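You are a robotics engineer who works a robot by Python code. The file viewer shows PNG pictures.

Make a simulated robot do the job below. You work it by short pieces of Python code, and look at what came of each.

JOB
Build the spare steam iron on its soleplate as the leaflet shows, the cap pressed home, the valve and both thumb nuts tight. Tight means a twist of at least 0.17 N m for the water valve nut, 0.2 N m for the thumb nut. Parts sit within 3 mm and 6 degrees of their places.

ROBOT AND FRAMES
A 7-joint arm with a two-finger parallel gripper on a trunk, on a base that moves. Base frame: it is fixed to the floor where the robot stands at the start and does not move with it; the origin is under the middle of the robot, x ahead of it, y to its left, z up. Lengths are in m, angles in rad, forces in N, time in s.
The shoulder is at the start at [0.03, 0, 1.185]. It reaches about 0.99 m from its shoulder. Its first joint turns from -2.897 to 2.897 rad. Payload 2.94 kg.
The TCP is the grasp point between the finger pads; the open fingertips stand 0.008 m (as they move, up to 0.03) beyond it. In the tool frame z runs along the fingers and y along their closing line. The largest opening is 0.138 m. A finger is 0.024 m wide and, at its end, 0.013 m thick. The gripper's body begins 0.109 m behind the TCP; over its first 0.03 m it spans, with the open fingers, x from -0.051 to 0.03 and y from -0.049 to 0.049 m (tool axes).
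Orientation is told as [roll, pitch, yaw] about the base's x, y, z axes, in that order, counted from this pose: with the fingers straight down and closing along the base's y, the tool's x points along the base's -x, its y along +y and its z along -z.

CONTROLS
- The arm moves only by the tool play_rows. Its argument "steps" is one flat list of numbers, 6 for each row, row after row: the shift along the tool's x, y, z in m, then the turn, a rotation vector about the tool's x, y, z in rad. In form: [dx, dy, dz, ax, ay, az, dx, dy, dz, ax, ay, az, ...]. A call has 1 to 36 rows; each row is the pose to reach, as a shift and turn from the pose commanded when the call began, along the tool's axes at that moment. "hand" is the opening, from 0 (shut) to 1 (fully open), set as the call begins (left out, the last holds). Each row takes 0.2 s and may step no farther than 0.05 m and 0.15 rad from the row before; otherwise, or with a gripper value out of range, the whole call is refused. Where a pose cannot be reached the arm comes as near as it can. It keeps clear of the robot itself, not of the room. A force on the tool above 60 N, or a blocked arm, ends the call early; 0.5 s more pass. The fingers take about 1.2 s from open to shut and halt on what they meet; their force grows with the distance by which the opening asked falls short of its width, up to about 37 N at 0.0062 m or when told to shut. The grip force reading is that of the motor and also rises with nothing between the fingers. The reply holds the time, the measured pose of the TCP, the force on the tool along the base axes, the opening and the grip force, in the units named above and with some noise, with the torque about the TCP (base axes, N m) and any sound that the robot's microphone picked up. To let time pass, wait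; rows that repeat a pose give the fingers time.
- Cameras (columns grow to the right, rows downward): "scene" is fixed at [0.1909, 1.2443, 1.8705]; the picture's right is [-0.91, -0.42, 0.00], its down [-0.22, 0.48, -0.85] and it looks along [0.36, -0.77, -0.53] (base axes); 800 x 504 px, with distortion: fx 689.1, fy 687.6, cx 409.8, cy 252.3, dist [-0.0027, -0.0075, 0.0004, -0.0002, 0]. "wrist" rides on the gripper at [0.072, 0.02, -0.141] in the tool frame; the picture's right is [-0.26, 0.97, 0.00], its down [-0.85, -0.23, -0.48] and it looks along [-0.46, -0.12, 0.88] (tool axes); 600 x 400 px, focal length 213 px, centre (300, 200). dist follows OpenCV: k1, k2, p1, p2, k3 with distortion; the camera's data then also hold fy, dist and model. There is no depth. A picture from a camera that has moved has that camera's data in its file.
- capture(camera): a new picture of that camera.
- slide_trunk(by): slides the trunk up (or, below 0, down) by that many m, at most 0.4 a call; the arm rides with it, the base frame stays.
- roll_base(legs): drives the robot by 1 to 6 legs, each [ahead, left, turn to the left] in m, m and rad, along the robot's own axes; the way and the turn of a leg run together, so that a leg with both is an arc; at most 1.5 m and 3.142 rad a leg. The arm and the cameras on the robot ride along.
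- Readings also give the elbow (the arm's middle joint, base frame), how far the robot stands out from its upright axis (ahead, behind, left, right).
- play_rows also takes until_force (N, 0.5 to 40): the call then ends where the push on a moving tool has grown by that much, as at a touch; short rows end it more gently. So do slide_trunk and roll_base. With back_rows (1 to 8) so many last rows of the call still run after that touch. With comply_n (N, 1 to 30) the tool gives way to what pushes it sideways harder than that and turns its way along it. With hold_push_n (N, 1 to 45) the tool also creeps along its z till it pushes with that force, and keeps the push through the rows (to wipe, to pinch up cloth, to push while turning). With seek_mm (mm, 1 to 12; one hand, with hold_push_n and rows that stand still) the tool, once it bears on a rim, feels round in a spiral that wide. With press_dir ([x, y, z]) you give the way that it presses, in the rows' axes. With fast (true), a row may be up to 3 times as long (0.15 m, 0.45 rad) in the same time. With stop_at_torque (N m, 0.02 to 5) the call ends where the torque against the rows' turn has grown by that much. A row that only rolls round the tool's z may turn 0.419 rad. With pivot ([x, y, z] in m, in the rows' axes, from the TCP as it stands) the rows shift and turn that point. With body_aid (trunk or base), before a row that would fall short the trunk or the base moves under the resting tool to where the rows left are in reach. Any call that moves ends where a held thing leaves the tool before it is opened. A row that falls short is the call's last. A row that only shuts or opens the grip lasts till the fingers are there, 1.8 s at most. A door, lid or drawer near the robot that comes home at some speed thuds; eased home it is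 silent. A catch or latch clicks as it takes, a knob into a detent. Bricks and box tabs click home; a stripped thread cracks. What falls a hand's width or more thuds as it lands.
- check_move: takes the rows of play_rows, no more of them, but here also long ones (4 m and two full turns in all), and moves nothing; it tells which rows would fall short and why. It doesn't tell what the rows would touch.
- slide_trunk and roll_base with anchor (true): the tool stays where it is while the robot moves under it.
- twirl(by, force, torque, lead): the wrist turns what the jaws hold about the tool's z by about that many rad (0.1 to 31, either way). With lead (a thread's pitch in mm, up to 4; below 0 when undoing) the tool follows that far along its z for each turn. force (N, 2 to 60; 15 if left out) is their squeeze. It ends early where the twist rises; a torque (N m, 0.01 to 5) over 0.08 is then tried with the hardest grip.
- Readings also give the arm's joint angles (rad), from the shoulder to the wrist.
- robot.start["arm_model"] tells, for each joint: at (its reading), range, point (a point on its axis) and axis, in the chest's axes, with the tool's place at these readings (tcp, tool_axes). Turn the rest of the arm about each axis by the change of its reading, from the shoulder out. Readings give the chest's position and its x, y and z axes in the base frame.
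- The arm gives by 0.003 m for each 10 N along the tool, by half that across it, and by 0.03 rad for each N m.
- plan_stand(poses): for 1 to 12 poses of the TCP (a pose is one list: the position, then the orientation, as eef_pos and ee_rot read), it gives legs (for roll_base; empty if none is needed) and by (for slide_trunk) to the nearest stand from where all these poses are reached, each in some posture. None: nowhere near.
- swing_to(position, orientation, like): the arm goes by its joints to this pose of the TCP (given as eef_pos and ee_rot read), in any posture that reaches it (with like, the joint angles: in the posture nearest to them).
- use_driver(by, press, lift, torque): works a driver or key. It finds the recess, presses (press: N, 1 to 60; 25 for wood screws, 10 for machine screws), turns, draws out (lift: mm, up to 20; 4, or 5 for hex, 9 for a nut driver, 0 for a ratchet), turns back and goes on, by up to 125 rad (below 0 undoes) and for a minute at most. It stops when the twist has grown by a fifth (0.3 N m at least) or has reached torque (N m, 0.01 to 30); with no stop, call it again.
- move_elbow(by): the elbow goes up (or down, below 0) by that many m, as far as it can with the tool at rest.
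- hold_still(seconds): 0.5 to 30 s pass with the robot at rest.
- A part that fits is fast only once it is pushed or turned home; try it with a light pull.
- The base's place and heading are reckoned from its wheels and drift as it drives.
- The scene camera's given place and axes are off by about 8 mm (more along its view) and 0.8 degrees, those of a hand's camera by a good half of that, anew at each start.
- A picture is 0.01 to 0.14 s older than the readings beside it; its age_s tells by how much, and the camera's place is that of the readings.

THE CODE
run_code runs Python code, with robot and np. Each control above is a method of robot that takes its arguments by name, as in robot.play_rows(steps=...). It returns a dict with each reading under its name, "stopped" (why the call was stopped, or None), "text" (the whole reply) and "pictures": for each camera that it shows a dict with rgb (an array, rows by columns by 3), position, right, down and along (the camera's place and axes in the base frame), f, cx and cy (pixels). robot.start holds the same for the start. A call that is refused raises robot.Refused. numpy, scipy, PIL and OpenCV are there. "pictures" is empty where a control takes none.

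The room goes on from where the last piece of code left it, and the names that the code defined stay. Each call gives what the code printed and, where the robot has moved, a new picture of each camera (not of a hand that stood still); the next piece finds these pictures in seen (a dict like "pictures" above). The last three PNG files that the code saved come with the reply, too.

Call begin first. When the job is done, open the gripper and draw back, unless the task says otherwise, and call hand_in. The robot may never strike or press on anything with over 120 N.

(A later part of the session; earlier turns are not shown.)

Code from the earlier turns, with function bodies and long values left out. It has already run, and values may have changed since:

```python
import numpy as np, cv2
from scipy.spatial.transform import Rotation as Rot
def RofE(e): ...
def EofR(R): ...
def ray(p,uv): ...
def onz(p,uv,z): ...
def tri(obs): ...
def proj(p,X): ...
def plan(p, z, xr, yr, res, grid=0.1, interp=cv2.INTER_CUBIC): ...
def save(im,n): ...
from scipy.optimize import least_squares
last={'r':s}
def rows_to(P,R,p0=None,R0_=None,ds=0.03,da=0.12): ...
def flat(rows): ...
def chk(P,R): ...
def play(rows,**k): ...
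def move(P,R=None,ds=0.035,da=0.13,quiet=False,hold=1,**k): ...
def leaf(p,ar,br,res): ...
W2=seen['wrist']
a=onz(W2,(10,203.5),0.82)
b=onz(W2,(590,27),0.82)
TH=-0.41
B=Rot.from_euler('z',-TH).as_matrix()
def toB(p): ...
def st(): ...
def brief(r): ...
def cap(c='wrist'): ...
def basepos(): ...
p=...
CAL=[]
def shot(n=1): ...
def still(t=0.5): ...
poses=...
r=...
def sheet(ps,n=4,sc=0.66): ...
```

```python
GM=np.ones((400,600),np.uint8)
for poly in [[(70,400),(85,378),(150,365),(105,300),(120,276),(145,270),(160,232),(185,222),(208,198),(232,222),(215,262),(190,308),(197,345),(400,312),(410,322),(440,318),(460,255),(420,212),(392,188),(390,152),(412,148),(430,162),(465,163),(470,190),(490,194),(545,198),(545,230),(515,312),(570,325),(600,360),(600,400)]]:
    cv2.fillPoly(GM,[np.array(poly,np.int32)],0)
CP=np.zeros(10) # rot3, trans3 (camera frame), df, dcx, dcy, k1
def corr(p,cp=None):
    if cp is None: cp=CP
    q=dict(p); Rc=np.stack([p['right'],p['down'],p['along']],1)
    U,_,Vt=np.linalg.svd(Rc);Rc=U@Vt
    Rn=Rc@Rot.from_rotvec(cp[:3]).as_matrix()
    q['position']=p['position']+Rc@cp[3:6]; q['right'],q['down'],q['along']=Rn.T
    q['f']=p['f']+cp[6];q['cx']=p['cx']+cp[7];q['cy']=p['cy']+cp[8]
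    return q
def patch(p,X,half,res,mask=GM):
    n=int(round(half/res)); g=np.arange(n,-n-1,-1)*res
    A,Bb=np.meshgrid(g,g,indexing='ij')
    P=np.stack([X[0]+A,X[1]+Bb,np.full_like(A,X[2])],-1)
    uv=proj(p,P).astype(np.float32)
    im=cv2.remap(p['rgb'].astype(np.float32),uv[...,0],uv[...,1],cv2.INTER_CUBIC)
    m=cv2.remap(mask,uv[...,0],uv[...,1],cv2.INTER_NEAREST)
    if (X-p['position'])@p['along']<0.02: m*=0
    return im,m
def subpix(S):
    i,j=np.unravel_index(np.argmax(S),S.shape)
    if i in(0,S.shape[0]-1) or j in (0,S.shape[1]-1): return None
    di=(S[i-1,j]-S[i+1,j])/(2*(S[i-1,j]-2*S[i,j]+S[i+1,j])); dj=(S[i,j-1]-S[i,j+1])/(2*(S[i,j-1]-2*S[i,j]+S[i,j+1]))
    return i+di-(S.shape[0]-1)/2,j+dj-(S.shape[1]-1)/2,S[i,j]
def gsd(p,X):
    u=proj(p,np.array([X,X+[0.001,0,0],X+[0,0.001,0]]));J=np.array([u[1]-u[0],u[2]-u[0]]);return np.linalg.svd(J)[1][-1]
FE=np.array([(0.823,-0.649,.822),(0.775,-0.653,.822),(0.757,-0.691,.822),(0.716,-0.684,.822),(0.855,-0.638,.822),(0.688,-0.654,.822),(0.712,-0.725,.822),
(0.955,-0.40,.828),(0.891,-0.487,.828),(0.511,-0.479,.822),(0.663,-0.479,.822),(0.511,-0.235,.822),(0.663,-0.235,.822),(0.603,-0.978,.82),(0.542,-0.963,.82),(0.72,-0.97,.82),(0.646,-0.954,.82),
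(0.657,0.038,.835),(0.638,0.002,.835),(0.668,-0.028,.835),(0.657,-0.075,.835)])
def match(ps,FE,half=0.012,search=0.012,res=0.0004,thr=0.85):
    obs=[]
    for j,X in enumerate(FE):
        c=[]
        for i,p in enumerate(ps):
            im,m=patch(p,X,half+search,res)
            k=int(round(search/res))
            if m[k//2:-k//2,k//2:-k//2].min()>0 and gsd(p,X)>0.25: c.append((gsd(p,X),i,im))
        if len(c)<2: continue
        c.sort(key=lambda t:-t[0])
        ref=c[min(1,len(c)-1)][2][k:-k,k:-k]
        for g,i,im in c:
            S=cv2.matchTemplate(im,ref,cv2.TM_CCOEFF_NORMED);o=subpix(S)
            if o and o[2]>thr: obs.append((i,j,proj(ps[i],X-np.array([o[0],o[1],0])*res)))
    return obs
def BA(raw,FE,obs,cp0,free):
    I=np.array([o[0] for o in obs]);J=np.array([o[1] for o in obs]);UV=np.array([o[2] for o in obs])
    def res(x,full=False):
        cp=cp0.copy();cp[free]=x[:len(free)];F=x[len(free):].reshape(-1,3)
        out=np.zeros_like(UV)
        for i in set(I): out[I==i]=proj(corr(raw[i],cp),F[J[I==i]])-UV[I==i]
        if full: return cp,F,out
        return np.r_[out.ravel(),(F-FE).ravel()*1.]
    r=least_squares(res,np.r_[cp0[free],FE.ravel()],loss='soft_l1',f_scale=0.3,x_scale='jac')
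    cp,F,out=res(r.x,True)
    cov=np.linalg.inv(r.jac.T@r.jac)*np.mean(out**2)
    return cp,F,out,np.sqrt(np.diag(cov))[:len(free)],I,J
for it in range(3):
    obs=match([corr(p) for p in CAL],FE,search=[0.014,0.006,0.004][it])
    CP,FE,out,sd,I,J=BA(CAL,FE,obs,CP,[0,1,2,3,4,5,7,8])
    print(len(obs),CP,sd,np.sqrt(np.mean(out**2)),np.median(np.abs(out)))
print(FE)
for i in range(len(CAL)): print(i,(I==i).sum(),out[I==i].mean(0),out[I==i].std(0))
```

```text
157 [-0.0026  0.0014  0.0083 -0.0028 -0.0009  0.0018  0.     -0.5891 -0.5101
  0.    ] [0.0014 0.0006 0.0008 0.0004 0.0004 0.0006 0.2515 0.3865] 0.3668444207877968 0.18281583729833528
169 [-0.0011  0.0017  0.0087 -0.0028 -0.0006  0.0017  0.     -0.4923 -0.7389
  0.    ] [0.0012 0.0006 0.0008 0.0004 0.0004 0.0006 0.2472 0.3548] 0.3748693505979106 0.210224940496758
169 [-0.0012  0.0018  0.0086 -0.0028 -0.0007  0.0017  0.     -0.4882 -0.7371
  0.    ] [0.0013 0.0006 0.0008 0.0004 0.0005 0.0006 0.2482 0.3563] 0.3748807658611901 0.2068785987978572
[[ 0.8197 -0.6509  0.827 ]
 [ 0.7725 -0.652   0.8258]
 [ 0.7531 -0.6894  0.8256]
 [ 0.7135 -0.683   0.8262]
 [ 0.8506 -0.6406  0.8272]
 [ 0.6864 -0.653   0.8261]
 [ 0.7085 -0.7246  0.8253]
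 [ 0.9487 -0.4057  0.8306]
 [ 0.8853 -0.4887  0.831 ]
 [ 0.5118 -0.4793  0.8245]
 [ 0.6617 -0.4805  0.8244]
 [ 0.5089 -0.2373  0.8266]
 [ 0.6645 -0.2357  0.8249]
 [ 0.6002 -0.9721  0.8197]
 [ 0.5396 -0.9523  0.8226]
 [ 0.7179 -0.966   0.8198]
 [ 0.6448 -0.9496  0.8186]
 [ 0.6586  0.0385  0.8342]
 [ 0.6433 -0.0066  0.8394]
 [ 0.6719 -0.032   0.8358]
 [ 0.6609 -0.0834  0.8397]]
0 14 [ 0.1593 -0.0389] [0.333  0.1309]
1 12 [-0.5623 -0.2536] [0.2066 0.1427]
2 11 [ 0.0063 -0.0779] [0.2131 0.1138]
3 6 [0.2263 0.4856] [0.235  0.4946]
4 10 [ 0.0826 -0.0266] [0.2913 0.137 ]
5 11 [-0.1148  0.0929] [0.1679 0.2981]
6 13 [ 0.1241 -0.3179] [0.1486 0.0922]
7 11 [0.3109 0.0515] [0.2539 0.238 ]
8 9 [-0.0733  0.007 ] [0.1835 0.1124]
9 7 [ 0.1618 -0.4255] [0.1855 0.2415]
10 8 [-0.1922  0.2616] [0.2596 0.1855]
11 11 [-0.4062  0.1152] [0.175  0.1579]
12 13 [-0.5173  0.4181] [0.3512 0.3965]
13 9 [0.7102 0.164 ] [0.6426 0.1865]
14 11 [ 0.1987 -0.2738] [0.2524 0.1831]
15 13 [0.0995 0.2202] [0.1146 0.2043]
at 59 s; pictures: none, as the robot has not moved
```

```python
def adj(p,d):
    # d: world rotvec about tcp, world shift
    q=dict(p); Rm=Rot.from_rotvec(d[:3]).as_matrix()
    q['position']=p['tcp']+Rm@(p['position']-p['tcp'])+d[3:6]
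    for k in ('right','down','along'): q[k]=Rm@p[k]
    q['tcp']=p['tcp']+d[3:6]; q['R']=Rm@p['R']
    return q
def BA2(raw,FE,obs,cp0,free,sp=0.0006,sr=0.0015,spx=0.15):
    I=np.array([o[0] for o in obs]);J=np.array([o[1] for o in obs]);UV=np.array([o[2] for o in obs]);n=len(raw);nf=len(free)
    def res(x,full=False):
        cp=cp0.copy();cp[free]=x[:nf];D=x[nf:nf+6*n].reshape(n,6);F=x[nf+6*n:].reshape(-1,3)
        out=np.zeros_like(UV)
        for i in set(I): out[I==i]=proj(adj(corr(raw[i],cp),D[i]),F[J[I==i]])-UV[I==i]
        if full: return cp,F,out,D
        return np.r_[out.ravel()/spx,(D[:,:3]/sr).ravel(),(D[:,3:]/sp).ravel(),(F-FE).ravel()*10.]
    r=least_squares(res,np.r_[cp0[free],np.zeros(6*n),FE.ravel()],loss='soft_l1',f_scale=2,x_scale='jac',max_nfev=30)
    cp,F,out,D=res(r.x,True)
    cov=np.linalg.inv(r.jac.T@r.jac)
    return cp,F,out,D,np.sqrt(np.diag(cov))[:nf],I,J
for free in ([0,1,2,3,4,5],[0,1,2,3,4,5,6,7,8]):
    c0=CP.copy();c0[6:]=0
    cp,F,out,D,sd,I,J=BA2(CAL,FE,obs,c0,free)
    print(cp,sd,np.sqrt(np.mean(out**2)))
print(F);print(D*1000)
def crop(p,X,half,sc=8):
    u,v=proj(p,np.array(X)); M=np.array([[1/sc,0,u-half],[0,1/sc,v-half]])
    return cv2.warpAffine(p['rgb'],M,(int(2*half*sc),int(2*half*sc)),flags=cv2.INTER_CUBIC|cv2.WARP_INVERSE_MAP)
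save(np.hstack([crop(corr(CAL[15]),[0.59,-0.33,0.87],120,4),crop(corr(CAL[2]),[0.75,-0.66,0.825],80,6)]),'a.png')
```

```text
[-0.0038  0.0027  0.0077 -0.0023 -0.0008  0.0022  0.      0.      0.
  0.    ] [0.0006 0.001  0.0016 0.0002 0.0007 0.0012] 0.06792796699108805
[-0.0027  0.0025  0.0078 -0.0029 -0.001   0.0025 -0.0849 -0.4133 -0.3551
  0.    ] [0.0014 0.001  0.0017 0.0003 0.0007 0.0017 0.5115 0.1225 0.311 ] 0.060591061003907994
[[ 0.8204 -0.6512  0.8253]
 [ 0.7726 -0.6522  0.8247]
 [ 0.7531 -0.6894  0.8247]
 [ 0.7138 -0.6834  0.8247]
 [ 0.8517 -0.6408  0.8253]
 [ 0.6865 -0.6532  0.825 ]
 [ 0.7084 -0.7244  0.8249]
 [ 0.947  -0.4053  0.8304]
 [ 0.8846 -0.4883  0.8304]
 [ 0.5119 -0.4794  0.8234]
 [ 0.6617 -0.4805  0.8233]
 [ 0.5085 -0.2374  0.8251]
 [ 0.6638 -0.2359  0.8245]
 [ 0.6006 -0.9688  0.8208]
 [ 0.5399 -0.9548  0.8207]
 [ 0.7178 -0.963   0.821 ]
 [ 0.6445 -0.9457  0.8205]
 [ 0.657   0.0321  0.8376]
 [ 0.6428 -0.0062  0.8379]
 [ 0.6706 -0.0353  0.838 ]
 [ 0.6603 -0.0824  0.838 ]]
[[ 1.1709 -0.1532  1.8398 -0.2149 -0.4498 -0.0798]
 [-1.3069  0.1852 -1.511   0.1465 -0.5752 -0.5261]
 [ 0.0274  0.3331  0.1603 -0.0632 -0.4411  0.2471]
 [ 0.1807  0.6896 -0.6095 -0.4157  0.6631 -0.3528]
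 [-1.4253 -1.0957 -0.319  -0.1606  0.3764 -0.446 ]
 [ 1.3568 -0.3369 -0.9363 -0.0812 -0.2134  0.5889]
 [ 0.5668 -0.3892  0.8986 -0.2572  0.3247 -0.3321]
 [-1.0046 -0.2559 -0.4732  0.4023  0.41    0.5161]
 [-0.2541  0.0496 -0.3074 -0.0071 -0.0945 -0.479 ]
 [-0.8116 -0.4691  0.3247  0.5924 -0.516   0.4054]
 [ 0.7352  0.2287  1.7076 -0.2891  0.095  -0.1382]
 [ 0.3161  1.7076  0.2791 -0.6989 -0.2558  0.1418]
 [-2.0813 -0.3404 -1.5993  0.327  -0.0575 -0.2311]
 [ 1.3036 -0.7864  0.5461  0.3472  0.0618  0.9177]
 [-0.4873  0.938   0.9294 -0.0513  0.465  -0.2124]
 [ 0.786  -0.1886 -0.7749  0.419   0.2124  0.1593]]
at 59 s; pictures: a.png
```

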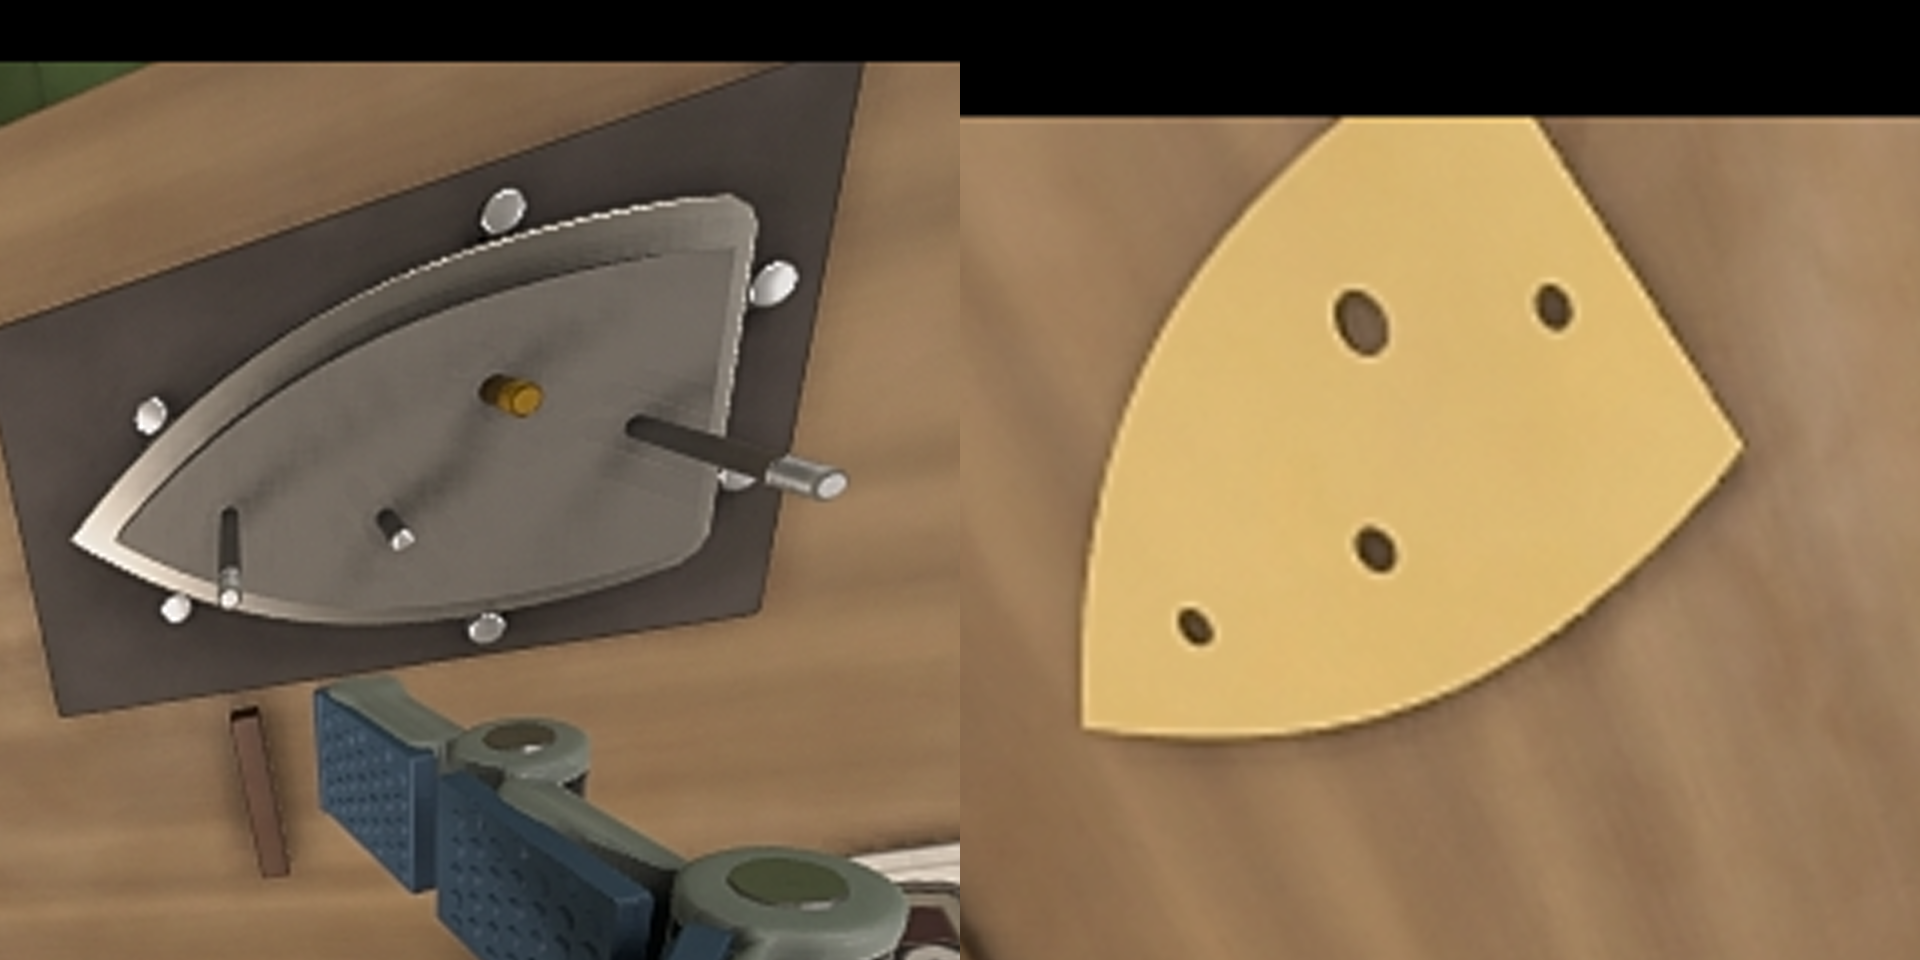

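```python
c0=CP.copy();c0[6:]=0;c0[7:9]=-0.5
CP,FE,out,D,sd,I,J=BA2(CAL,FE,obs,c0,[0,1,2,3,4,5],spx=0.08)
print(CP,sd,np.sqrt(np.mean(out**2)))
e=np.zeros(3);E=[]
for (P,ee),p in zip(poses,CAL):
    e=e+(p['tcp']-np.array(P));E.append(e)
E=np.array(E)
print(np.c_[E-E.mean(0),D[:,3:]]*1000)
print([np.corrcoef(E[:,k],D[:,3+k])[0,1] for k in range(3)])
print(np.array([p['q'] for p in CAL]))
# nominal mount, from picture and reading
M=np.array([np.r_[p['R'].T@(p['position']-p['tcp']),p['R'].T@p['right'],p['R'].T@p['along']] for p in CAL]);print(M.mean(0),M.std(0))
```

```text
[-0.0023  0.0024  0.0077 -0.003  -0.0012  0.0026  0.     -0.5    -0.5
  0.    ] [0.0005 0.0009 0.0016 0.0002 0.0006 0.0012] 0.05949616181156407
[[-0.5818 -0.1631  0.8875 -0.2468 -0.5323 -0.0931]
 [-0.1384  0.7281 -0.4125  0.1533 -0.5609 -0.5442]
 [-0.6522 -1.1955  0.6875 -0.0434 -0.4699  0.1784]
 [-0.6751  0.5195 -0.3125 -0.4423  0.7839 -0.4298]
 [-0.2872 -0.0315 -1.3125 -0.2005  0.4243 -0.4301]
 [ 0.7761 -0.0549 -0.4125  0.0003 -0.2914  0.6923]
 [-0.427   1.0078 -0.0125 -0.4163  0.3688 -0.4957]
 [ 0.2355 -0.7168 -0.2125  0.4924  0.4213  0.5152]
 [-0.2939 -0.0941 -1.0125 -0.0127 -0.1206 -0.5492]
 [-0.9789  0.1338 -1.3125  0.6422 -0.5187  0.3962]
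 [ 0.1081  0.4964  0.5875 -0.3013  0.0735 -0.1971]
 [ 0.3642 -0.4206  0.8875 -0.6489 -0.28    0.2414]
 [ 0.3146 -0.7061  0.7875  0.2678 -0.0013 -0.174 ]
 [ 0.2972  0.4398  1.2875  0.305   0.0424  1.0192]
 [ 1.7859 -0.4724 -0.5125 -0.0077  0.4399 -0.184 ]
 [ 0.1528  0.5296  0.3875  0.4774  0.2562  0.272 ]]
[np.float64(0.037933945838004204), np.float64(0.2015532564264945), np.float64(0.3553052250535137)]
[[-0.185  0.583 -0.648  1.644  0.393  1.049 -0.588]
 [ 0.007  0.675 -0.429  1.58   0.325  0.96  -1.347]
 [ 0.122  0.62  -0.262  1.566  0.178  0.981 -2.046]
 [ 0.305  0.616 -0.086  1.623  0.058  0.906 -2.723]
 [ 0.136  0.883 -0.41   1.426  0.405  0.92  -1.47 ]
 [ 0.051  1.016 -0.63   1.297  0.623  1.025 -0.487]
 [-0.176  0.782 -0.824  1.525  0.62   1.112  0.002]
 [-0.253  0.866 -0.984  1.515  0.754  1.175  0.723]
 [-0.358  0.92  -1.155  1.609  0.887  1.216  1.407]
 [-0.393  0.998 -1.262  1.606  0.983  1.29   2.054]
 [-0.852  0.939 -1.365  1.815  0.979  1.267  2.293]
 [-0.796  0.719 -1.112  1.827  0.74   1.077  0.988]
 [-0.555  0.606 -0.726  1.759  0.482  0.965 -0.37 ]
 [-0.44   0.81  -0.679  1.428  0.431  1.377 -0.305]
 [-0.089  0.668 -0.602  1.635  0.693  1.182 -0.798]
 [-0.637  0.637 -0.908  1.747  0.244  0.929 -0.302]]
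[ 0.0727  0.0194 -0.141  -0.2623  0.965  -0.0006 -0.4591 -0.1243  0.8797] [0.001  0.001  0.0009 0.0014 0.0003 0.0016 0.001  0.0015 0.0006]
at 59 s; pictures: none, as the robot has not moved
```

```python
def T_(P,R):
    T=np.eye(4);T[:3,:3]=R;T[:3,3]=P;return T
Mm=M.mean(0); rr=Mm[3:6]/np.linalg.norm(Mm[3:6]); aa=Mm[6:9]-rr*(Mm[6:9]@rr);aa/=np.linalg.norm(aa)
MNT=T_(Mm[:3],np.stack([rr,np.cross(aa,rr),aa],1))
def withpose(p,T):
    q=dict(p);C=T@MNT;q['position']=C[:3,3];q['right'],q['down'],q['along']=C[:3,:3].T;q['tcp']=T[:3,3];q['R']=T[:3,:3];return q
Tm=[T_(p['tcp'],p['R']) for p in CAL]
Tc=[Tm[0]]
for k in range(1,len(CAL)):
    Tc.append(Tc[-1]@np.linalg.inv(Tm[k-1])@T_(poses[k][0],RofE(poses[k][1])))
# gauge
def fitg(x):
    G=T_(x[3:],Rot.from_rotvec(x[:3]).as_matrix())
    return np.concatenate([np.r_[((G@a)[:3,3]-b[:3,3])/0.0007,Rot.from_matrix((G@a)[:3,:3]@b[:3,:3].T).as_rotvec()/0.002] for a,b in zip(Tc,Tm)])
x=least_squares(fitg,np.zeros(6)).x;G=T_(x[3:],Rot.from_rotvec(x[:3]).as_matrix());Tc=[G@a for a in Tc]
print((fitg(x).reshape(-1,6)*([0.7]*3+[2]*3)).std(0))
for name,raw in [('pic',CAL),('read',[withpose(p,T) for p,T in zip(CAL,Tm)]),('cmd',[withpose(p,T) for p,T in zip(CAL,Tc)])]:
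    cp,F,out,sd,I,J=BA(raw,FE,obs,CP,[0,1,2,3,4,5])
    print(name,cp,np.sqrt(np.mean(out**2)))
    cp,F,out,D,sd,I,J=BA2(raw,FE,obs,CP,[0,1,2,3,4,5],spx=0.08,sp=0.001,sr=0.003)
    print(D.std(0)*1000)
```

```text
[0.5406 0.5979 0.5989 2.5048 1.2528 2.5167]
pic [-0.0018  0.0018  0.0087 -0.0028 -0.0005  0.0017  0.     -0.5    -0.5
  0.    ] 0.3741040925210987
[1.2294 1.0305 1.0061 0.3702 0.4213 0.4823]
read [-0.0031  0.0023  0.0083 -0.0027 -0.0021  0.0027  0.     -0.5    -0.5
  0.    ] 0.35385152081147186
[1.2389 0.9536 0.9282 0.3196 0.481  0.6058]
cmd [-0.0025  0.0018  0.0109 -0.0025 -0.0009  0.0011  0.     -0.5    -0.5
  0.    ] 0.4186350791653405
[1.4367 1.294  2.4336 0.3312 0.2992 0.3985]
at 59 s; pictures: none, as the robot has not moved
```

```python
def Tlog(T): return np.r_[T[:3,3],Rot.from_matrix(T[:3,:3]).as_rotvec()]
def Texp(x): return T_(x[:3],Rot.from_rotvec(x[3:]).as_matrix())
def blend(A,Bm,g): return A@Texp(g*Tlog(np.linalg.inv(A)@Bm))
def Tpic(p):
    Rc=np.stack([p['right'],p['down'],p['along']],1);U,_,Vt=np.linalg.svd(Rc)
    return T_(p['position'],U@Vt)@np.linalg.inv(MNT)
CAL2=[withpose(p,blend(Tpic(p),T,0.5)) for p,T in zip(CAL,Tm)]
CP,FE,out,D,sd,I,J=BA2(CAL2,FE,obs,CP,[0,1,2,3,4,5],spx=0.08,sp=0.00033,sr=0.0008)
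print(CP,sd,np.sqrt(np.mean(out**2)),D.std(0)*1000);print(FE[:,2])
C={'T':Tm[-1].copy(),'n':1}
def Tread(): return T_(*st())
def fuse(T,w=1):
    C['n']=min(C['n']+w,7); C['T']=blend(C['T'],T,w/C['n'])
def Fb(r=None): return B@np.array((r or last['r'])['wrist_force'])
def Mb(r=None): return B@np.array((r or last['r'])['moment'])
def play(rows,free=True,**k):
    r=robot.play_rows(steps=flat(rows),**k); last['r']=r
    if r['stopped'] or any(x in k for x in('comply_n','hold_push_n')) or 'short' in r['text']:
        C['T']=Tread();C['n']=0
    else:
        C['T']=C['T']@Texp(np.array(rows[-1]))
        if free and np.linalg.norm(Fb())<3.5: fuse(Tread())
    extra=[l for l in r['text'].split('\n') if l.split(':')[0] not in ('time','eef_pos','ee_rot','wrist_force','moment','finger_gap','grip_force','joint angles','elbow','trunk travel left (down, up)','robot x, y, heading','stands out','chest position','chest axes',"joints allow a turn about the tool's z of")]
    if extra: print('  >>',extra)
    return r
def cmd(): return C['T'][:3,3].copy(),C['T'][:3,:3].copy()
def move(P=None,R=None,ds=0.035,da=0.13,quiet=False,hold=1,**k):
    if R is None: R=cmd()[1]
    if P is None: P=cmd()[0]
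    R=np.array(R)
    if R.shape==(3,): R=RofE(R)
    while True:
        rows=rows_to(P,R,*cmd(),ds=ds,da=da)
        if len(rows)+hold<=36:
            r=play(rows+[rows[-1]]*hold,**k);break
        r=play(rows[:34],**k)
        if r['stopped']: break
    if not quiet or r['stopped']: brief(r)
    return r
def rel(d,**k): return move(cmd()[0]+np.array(d),**k)
def grip(gap,n=2,quiet=False,free=True):
    r=play([np.zeros(6)]*n,hand=float(np.clip(gap/0.1382,0,1)),free=False)
    if not quiet: brief(r)
    return r
def shot(n=2):
    ps=[cap() for i in range(n)]
    p=ps[0]
    if n>1: p['rgb']=np.round(np.mean([q['rgb'].astype(float) for q in ps],0)).astype(np.uint8)
    p=withpose(p,blend(Tpic(p),Tread(),0.5)); p['q']=last['r']['joint angles']; p['gap']=last['r']['finger_gap'];p['Tc']=C['T'].copy()
    return corr(p)
def chk(P,R):
    R=np.array(R)
    if R.shape==(3,): R=RofE(R)
    r=robot.check_move(steps=flat(rows_to(P,R,*cmd(),ds=0.06,da=0.3)));return r['text']
move([0.58,-0.62,0.95],[0,0,0])
for u in (0.76,0.79,0.81,0.83): print(u,chk([u,-0.35,0.84],[0,0,0]))
move([0.58,-0.62,0.86],[0,0,0])
r=move([0.58,-0.62,0.815],ds=0.002,until_force=3)
still();brief(last['r'])
rel([0,0,0.02])
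```

```text
[-0.0024  0.0022  0.008  -0.0028 -0.0014  0.0024  0.     -0.5    -0.5
  0.    ] [0.0003 0.0005 0.0009 0.0001 0.0004 0.0007] 0.06095034876906718 [0.7903 0.4377 0.6061 0.2538 0.2607 0.3397]
[0.8244 0.8238 0.8238 0.8238 0.8244 0.8242 0.824  0.8295 0.8296 0.8226
 0.8225 0.8241 0.8236 0.8202 0.8201 0.8204 0.8199 0.8366 0.837  0.837
 0.8371]
t 60.7 pos [ 0.5811 -0.6205  0.9515] rot [-0.001 -0.001  0.002] F [-0.1  0.6  1.1] M [-0.01 -0.04 -0.03] gap 0.1382 gf 0.0 stop None
0.76 every row is in reach
0.79 every row is in reach
0.81 every row is in reach
0.83 would fall short: row 7 (row 7: the arm is stretched; short by 0.02 m and 0.0 rad; no clear posture reaches the last pose from here; it does with the base 0.1 m ahead and 0.0 to the left; it does with the tool turned by [-0.105, -0.244, 0.0] rad about the base axes; with body_aid the robot looks for a place from which the rows are in reach)
t 61.9 pos [ 0.5793 -0.6221  0.8588] rot [-0.006 -0.002  0.002] F [0.2 0.8 0.2] M [-0.04  0.01  0.  ] gap 0.1382 gf 0.2 stop None
  >> ["stopped in row 18: the force on the tool changed by as much as was asked; the commanded pose now lies on the row's line, as far along as the tool got"]
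t 66.0 pos [ 0.5809 -0.6203  0.8289] rot [-0.004 -0.003 -0.002] F [0.5 0.8 0.2] M [ 0.09  0.02 -0.02] gap 0.1382 gf 0.1 stop stopped in row 18: the force on the tool changed by as much as was asked; the commanded pose now lies on the row's line, as far along as the tool got
t 66.6 pos [ 0.5808 -0.6203  0.829 ] rot [-0.004 -0.003 -0.002] F [0.9 0.5 0.8] M [ 0.05 -0.01 -0.05] gap 0.1382 gf 0.4 stop None
t 67.4 pos [ 0.5796 -0.6196  0.8485] rot [-0.005 -0.002  0.002] F [0.2 0.6 0.2] M [-0.   -0.02  0.02] gap 0.1382 gf 0.1 stop None
at 67 s; pictures: scene, wrist
```

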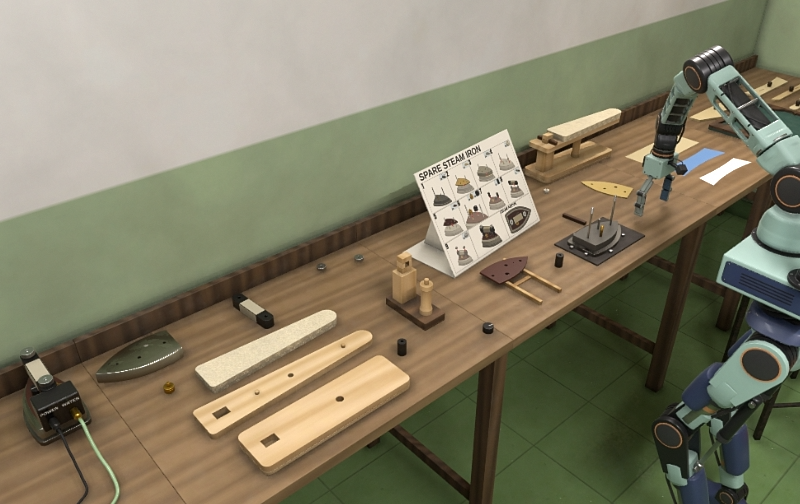

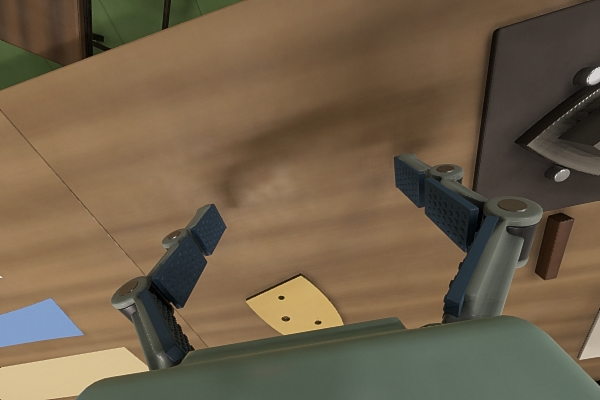

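```python
import re
def play(rows,free=True,**k):
    T0=C['T'].copy()
    r=robot.play_rows(steps=flat(rows),**k); last['r']=r
    if r['stopped'] and "on the row's line" in r['stopped'] and not any(x in k for x in('comply_n','hold_push_n','back_rows')):
        n=int(re.search(r'row (\d+)',r['stopped']).group(1))
        b=np.array(rows[n-1]); a=np.array(rows[n-2]) if n>1 else np.zeros(6)
        if np.linalg.norm(b-a)<1e-9: x=b
        else:
            m=Tlog(np.linalg.inv(T0)@Tread()); w=np.array([1,1,1,.1,.1,.1])
            t=((m-a)*w)@((b-a)*w)/(((b-a)*w)@((b-a)*w)); x=a+t*(b-a)
        C['T']=T0@Texp(x);C['n']=min(C['n'],3)
    elif r['stopped'] or any(x in k for x in('comply_n','hold_push_n')) or 'short' in r['text']:
        C['T']=Tread();C['n']=0
    else:
        C['T']=C['T']@Texp(np.array(rows[-1]))
        if free and np.linalg.norm(Fb())<3.5: fuse(Tread())
    extra=[l for l in r['text'].split('\n') if l.split(':')[0] not in ('time','eef_pos','ee_rot','wrist_force','moment','finger_gap','grip_force','joint angles','elbow','trunk travel left (down, up)','robot x, y, heading','stands out','chest position','chest axes',"joints allow a turn about the tool's z of") and not l.startswith('stopped in row')]
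    if extra: print('  >>',extra)
    return r
def brief(r):
    print('t',r['time'],'pos',B@np.array(r['eef_pos']),'rot',np.round(EofR(B@RofE(r['ee_rot'])),3),'F',np.round(B@np.array(r['wrist_force']),1),'M',np.round(B@np.array(r['moment']),2),'gap',r['finger_gap'],'gf',r['grip_force'],'stop',(r['stopped'] or '')[:70])
TIP=[];FP={}
for g in (0.12,0.105,0.09,0.07,0.04,0.015):
    move([0.58,-0.62,0.865],[0,0,0],quiet=True)
    grip(g,n=3,quiet=True)
    FP[g]=shot()
    r=move([0.58,-0.62,0.825],ds=0.002,until_force=2.5,quiet=True)
    TIP.append((r['finger_gap'],st()[0][2]))
print(TIP)
move([0.58,-0.62,0.88],[0,0,0])
save(sheet(list(FP.values()),3,1.0),'a.png')
```

```text
>> ['mean force: [0.07, -0.02, 0.17]']
t 73.0 pos [ 0.5808 -0.62    0.835 ] rot [ 0.003 -0.002  0.002] F [-0.1  0.8  1. ] M [-0.09  0.01  0.01] gap 0.12 gf 0.2 stop stopped in row 17: the force on the tool changed by as much as was ask
  >> ['mean force: [0.04, 0.1, 0.02]']
t 78.2 pos [ 0.5795 -0.6214  0.8431] rot [ 0.004 -0.001 -0.001] F [ 0.3  0.7 -0.3] M [-0.04  0.02  0.  ] gap 0.1047 gf 0.2 stop stopped in row 15: the force on the tool changed by as much as was ask
  >> ['mean force: [-0.11, 0.03, -0.09]']
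t 82.6 pos [ 0.5803 -0.6209  0.8448] rot [ 0.002  0.006 -0.001] F [ 0.5 -0.9  0.3] M [-0.   -0.02  0.02] gap 0.09 gf 0.1 stop stopped in row 12: the force on the tool changed by as much as was ask
  >> ['mean force: [0.18, -0.02, -0.12]']
t 87.1 pos [ 0.5808 -0.6202  0.8477] rot [ 0.002  0.006 -0.001] F [ 0.6  0.3 -0.4] M [-0.02  0.01  0.02] gap 0.0701 gf 0.0 stop stopped in row 11: the force on the tool changed by as much as was ask
  >> ['mean force: [0.07, 0.1, -0.05]']
t 91.6 pos [ 0.5814 -0.6206  0.8501] rot [-0.005 -0.001  0.   ] F [-0.1  0.1  0.9] M [-0.    0.03  0.05] gap 0.0396 gf 0.0 stop stopped in row 10: the force on the tool changed by as much as was ask
  >> ['mean force: [0.08, -0.12, 0.01]']
t 96.0 pos [ 0.5801 -0.6195  0.8496] rot [-0.005 -0.002  0.001] F [-0.6  0.5  0.6] M [-0.01  0.02 -0.02] gap 0.0149 gf 0.0 stop stopped in row 10: the force on the tool changed by as much as was ask
[(0.12, np.float64(0.835)), (0.1047, np.float64(0.8431)), (0.09, np.float64(0.8448)), (0.0701, np.float64(0.8477)), (0.0396, np.float64(0.8501)), (0.0149, np.float64(0.8496))]
t 96.7 pos [ 0.5796 -0.6197  0.878 ] rot [-0.005 -0.002  0.001] F [ 0.1 -0.1  0.2] M [-0.02 -0.02 -0.01] gap 0.0149 gf 0.0 stop
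at 97 s; pictures: scene, wrist, a.png
```

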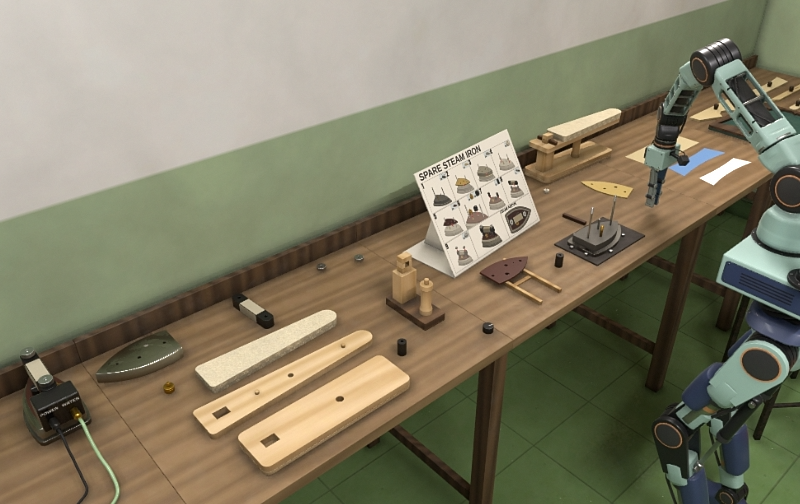

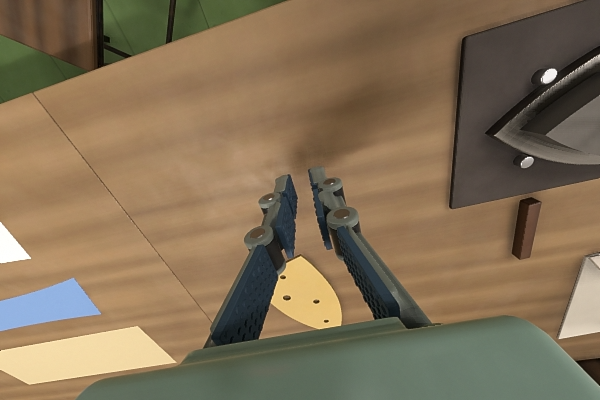

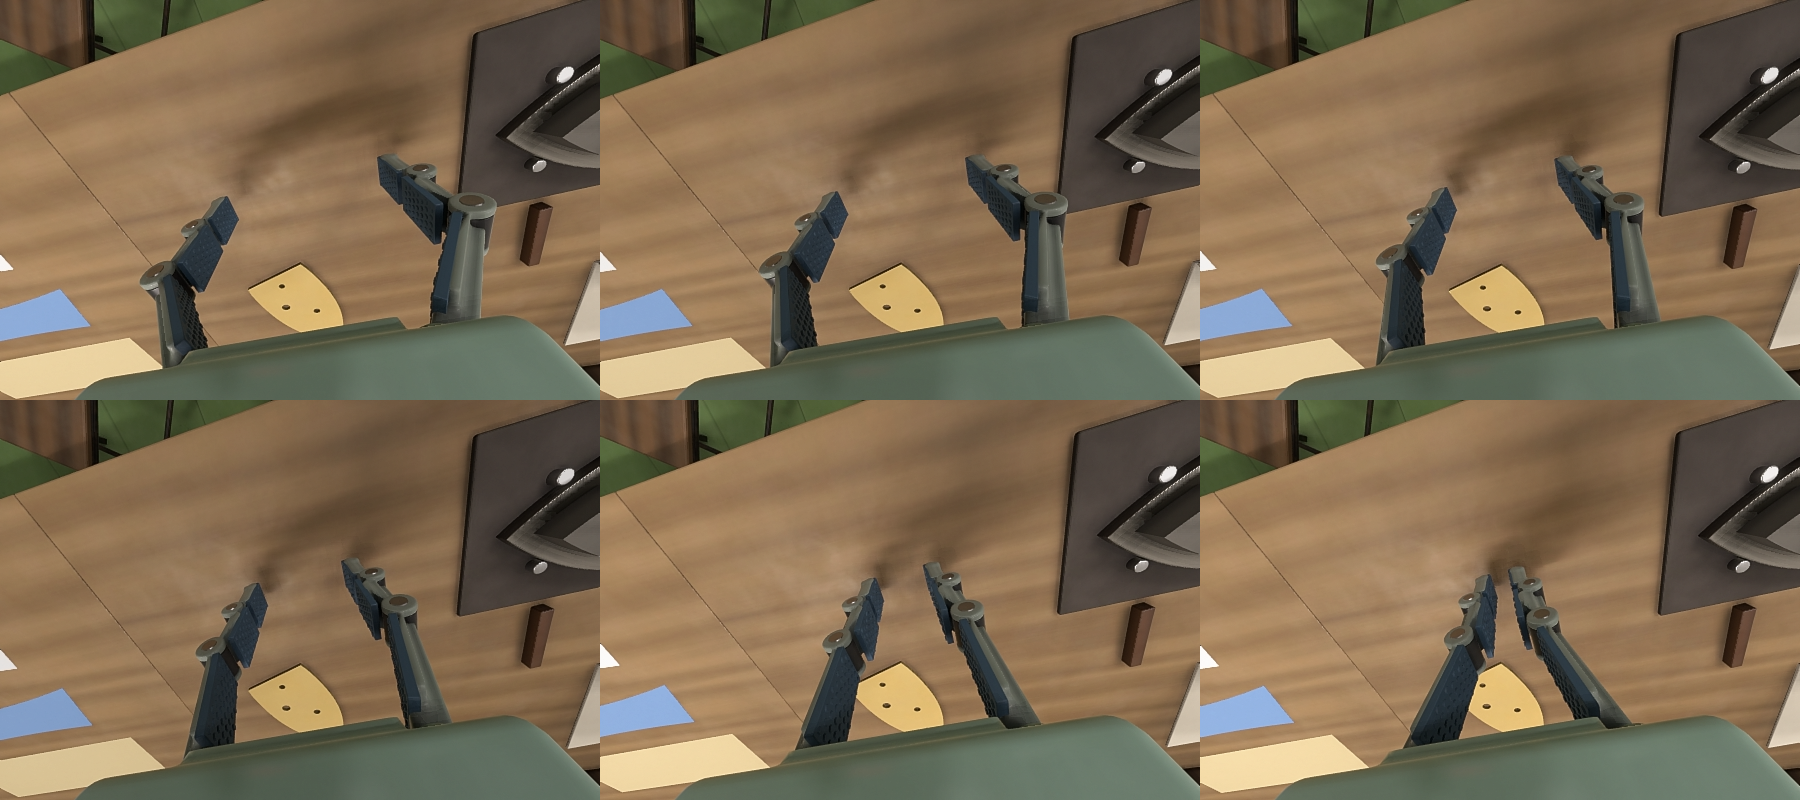

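```python
tg=np.array([(0.1382,0.8288)]+TIP)
tf=least_squares(lambda x:x[0]-x[1]+np.sqrt(x[1]**2-(tg[:,0]/2-x[2])**2)-(tg[:,1]-0.8205),[0.03,0.085,0.012]);print(tf.x,tf.fun)
def tip(g): x=tf.x;return x[0]-x[1]+np.sqrt(x[1]**2-(g/2-x[2])**2)
move([0.58,-0.60,1.0],[0,0,0],hand=1.0,quiet=True)
SP=[]
for P,e in [([0.56,-0.335,0.985],[0,0,0]),([0.60,-0.335,0.985],[0,0,0]),([0.585,-0.35,0.985],[0,0,1.57]),([0.585,-0.335,0.985],[0,0,0.7]),([0.585,-0.335,0.985],[0,0,-0.8]),([0.585,-0.335,0.985],[0,0,-1.57]),([0.585,-0.335,0.985],[0,0,-2.4]),([0.585,-0.335,0.985],[0,0,-3.1]),([0.585,-0.335,0.985],[0,0,-3.9])]:
    r=move(P,e,quiet=True,hold=2); SP.append(shot(3))
    if r['stopped']: break
brief(r)
save(np.vstack([np.hstack([crop(p,[0.586,-0.335,0.89],100,3) for p in SP[i:i+3]]) for i in (0,3,6)]),'a.png')
```

```text
[0.0297 0.071  0.018 ] [-0.0003  0.0015 -0.0017  0.0001  0.0005  0.0001 -0.0001]
  >> ['mean force: [0.82, 0.55, 0.2]']
  >> ['mean force: [0.39, -0.06, 0.22]']
  >> ['mean force: [-0.33, 0.61, 0.15]']
  >> ['mean force: [0.12, 0.33, 0.23]']
  >> ['mean force: [-0.14, -0.52, -0.04]']
  >> ['mean force: [-0.38, -0.1, -0.49]']
  >> ['mean force: [0.04, -0.02, -0.22]']
  >> ['mean force: [-0.07, 0.2, 0.11]']
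  >> ['mean force: [-0.1, 0.8, 0.79]']
t 116.6 pos [ 0.586  -0.3352  0.9859] rot [-0.001 -0.002  2.382] F [ 0.2 -0.1 -0.1] M [ 0.02 -0.    0.03] gap 0.1376 gf 0.2 stop
at 117 s; pictures: scene, wrist, a.png
```

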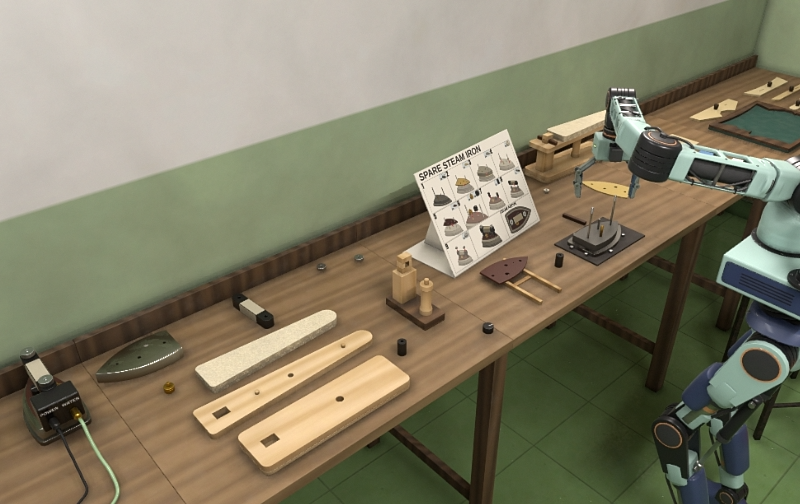

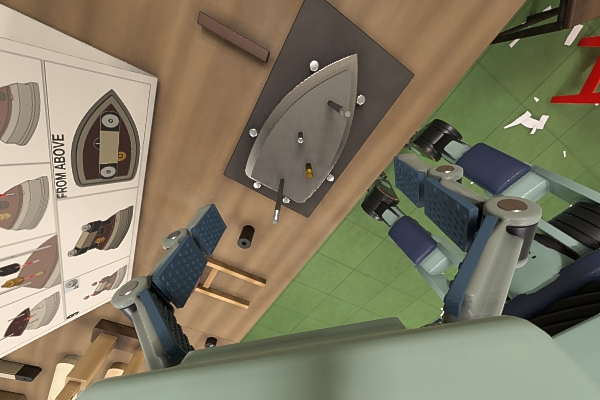

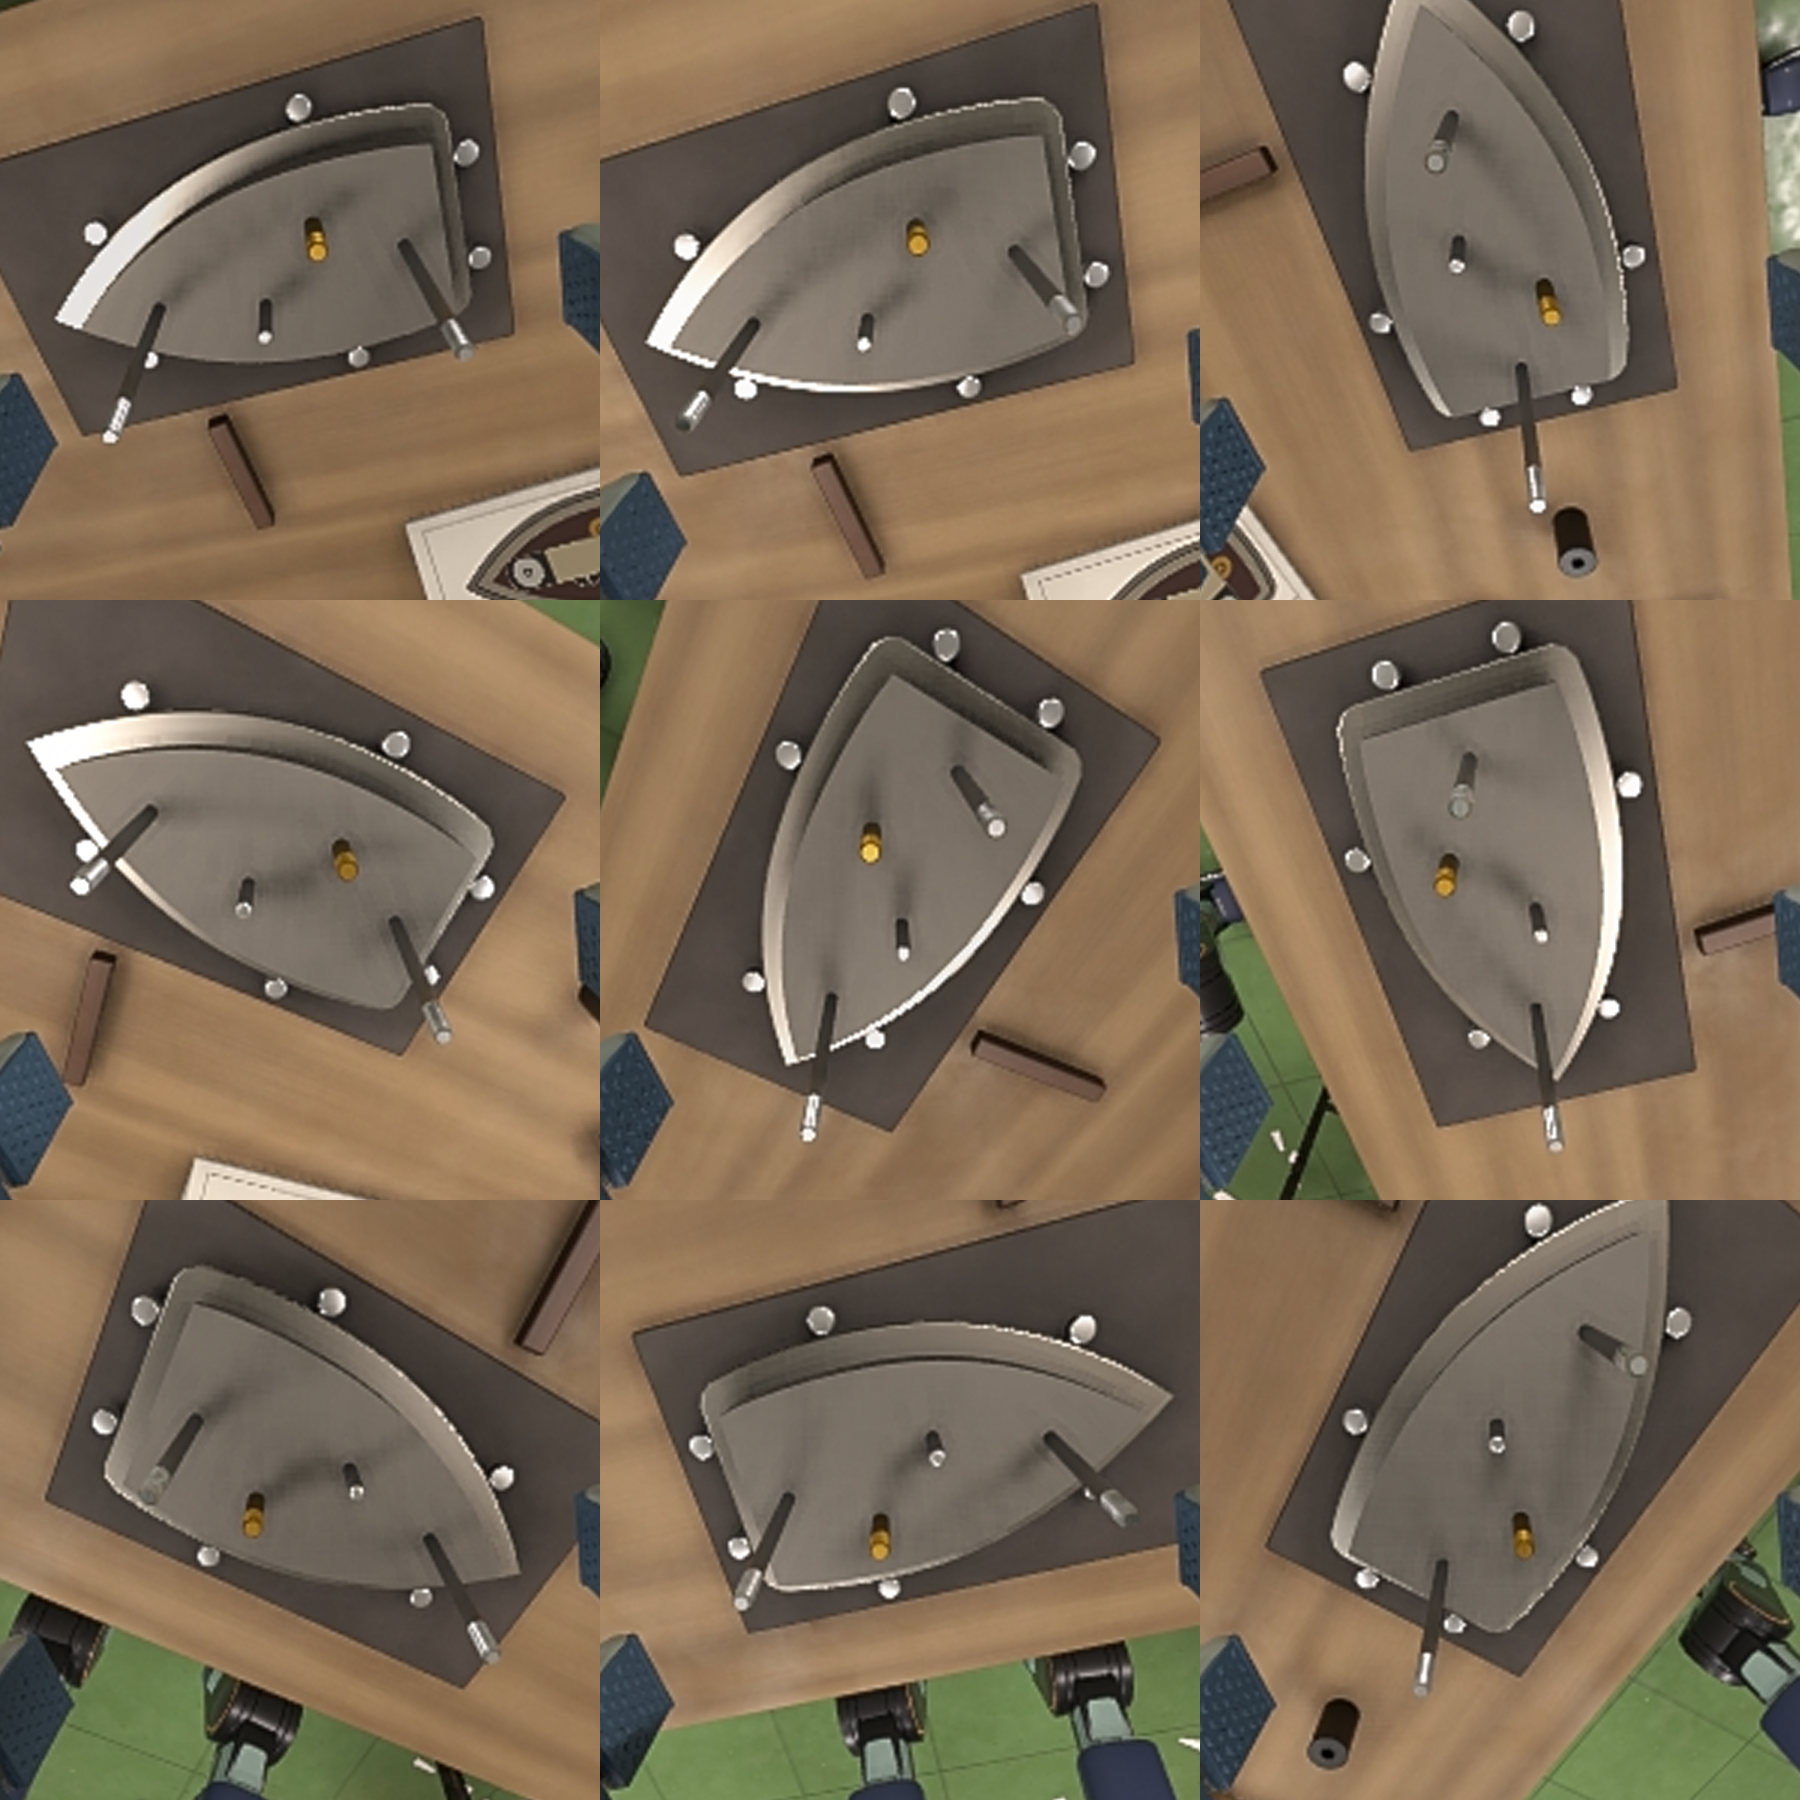

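```python
def uncrop(p,X,half,sc,xy):
    u,v=proj(p,np.array(X)); return np.array([u-half+xy[0]/sc,v-half+xy[1]/sc])
pk={0:[(110,437),(464,353),(318,252),(265,336),(160,308),(404,244),(95,234),(299,106),(467,152),(480,257),(358,357),(151,360),(82,327),(431,145)],
2:[(235,161),(338,506),(351,317),(257,266),(251,116),(321,368),(321,25),(433,255),(382,395),(290,417),(180,322),(156,75),(221,7),(409,358)],
3:[(81,286),(443,437),(348,271),(243,311),(153,211),(394,320),(135,94),(396,144),(483,287),(432,374),(276,387),(86,249),(56,170),(476,255)],
4:[(208,534),(396,228),(270,252),(303,354),(231,397),(358,171),(153,381),(188,154),(346,44),(451,111),(432,292),(275,439),(197,459),(292,76)],
5:[(355,545),(258,207),(244,287),(341,335),(336,409),(270,160),(278,438),(156,259),(184,74),(306,36),(429,184),(409,407),(357,476),(163,143)]}
SX=[]
for j in range(14):
    X,e=tri([(SP[i],uncrop(SP[i],[0.586,-0.335,0.89],100,3,pk[i][j])) for i in pk]);SX.append(X);print(j,X,e)
SX=np.array(SX)
def tile(p,X,half,res,marks=()):
    im,_=patch(p,np.array(X),half,res);im=np.clip(im,0,255).astype(np.uint8).copy();n=im.shape[0]//2
    for (du,dv,rad,col) in marks:
        cv2.circle(im,(int((n-dv/res)*16),int((n-du/res)*16)),int(rad/res*16),col,1,cv2.LINE_AA,4)
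    return im
save(np.vstack([np.hstack([tile(p,SX[j],0.01,0.0001,[(0,0,0.0025 if j!=2 else 0.004,(255,0,0))]) for p in SP]) for j in range(4)]+[np.hstack([tile(p,FE[j],0.01,0.0001,[(0,0,0.0035 if j!=2 else 0.005,(255,0,0))]) for p in [corr(CAL2[i]) for i in (1,1,2,2,4,5,6,8,8)]]) for j in range(4)]),'a.png')
```

```text
0 [ 0.5866 -0.3999  0.9567] [0.0002, 0.0006, 0.0005, 0.0005, 0.0007]
1 [ 0.587  -0.2881  0.9576] [0.0004, 0.0007, 0.0004, 0.0005, 0.0004]
2 [ 0.568  -0.3238  0.8925] [0.0004, 0.0006, 0.0002, 0.0004, 0.0003]
3 [ 0.5977 -0.3529  0.8907] [0.0006, 0.0002, 0.0009, 0.0006, 0.0004]
4 [ 0.5863 -0.3999  0.8574] [0.0007, 0.0008, 0.0005, 0.0005, 0.0007]
5 [ 0.5871 -0.288   0.8571] [0.0004, 0.0009, 0.0006, 0.0006, 0.0005]
6 [ 0.5518 -0.4227  0.8322] [0.0006, 0.0004, 0.0007, 0.0004, 0.0006]
7 [ 0.5242 -0.3174  0.8315] [0.0004, 0.0004, 0.0003, 0.0005, 0.0002]
8 [ 0.5621 -0.2512  0.8333] [0.0004, 0.0006, 0.0003, 0.0005, 0.0001]
9 [ 0.6116 -0.2512  0.8334] [0.0002, 0.0008, 0.0017, 0.0003, 0.0007]
10 [ 0.6491 -0.3184  0.8326] [0.0002, 0.0007, 0.0001, 0.0007, 0.0002]
11 [ 0.6214 -0.4234  0.8316] [0.0019, 0.0003, 0.0012, 0.0005, 0.0004]
12 [ 0.5865 -0.4382  0.8576] [0.0015, 0.0005, 0.0006, 0.0005, 0.0016]
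13 [ 0.5485 -0.2712  0.8489] [0.0037, 0.0054, 0.003, 0.0002, 0.0009]
at 117 s; pictures: a.png
```

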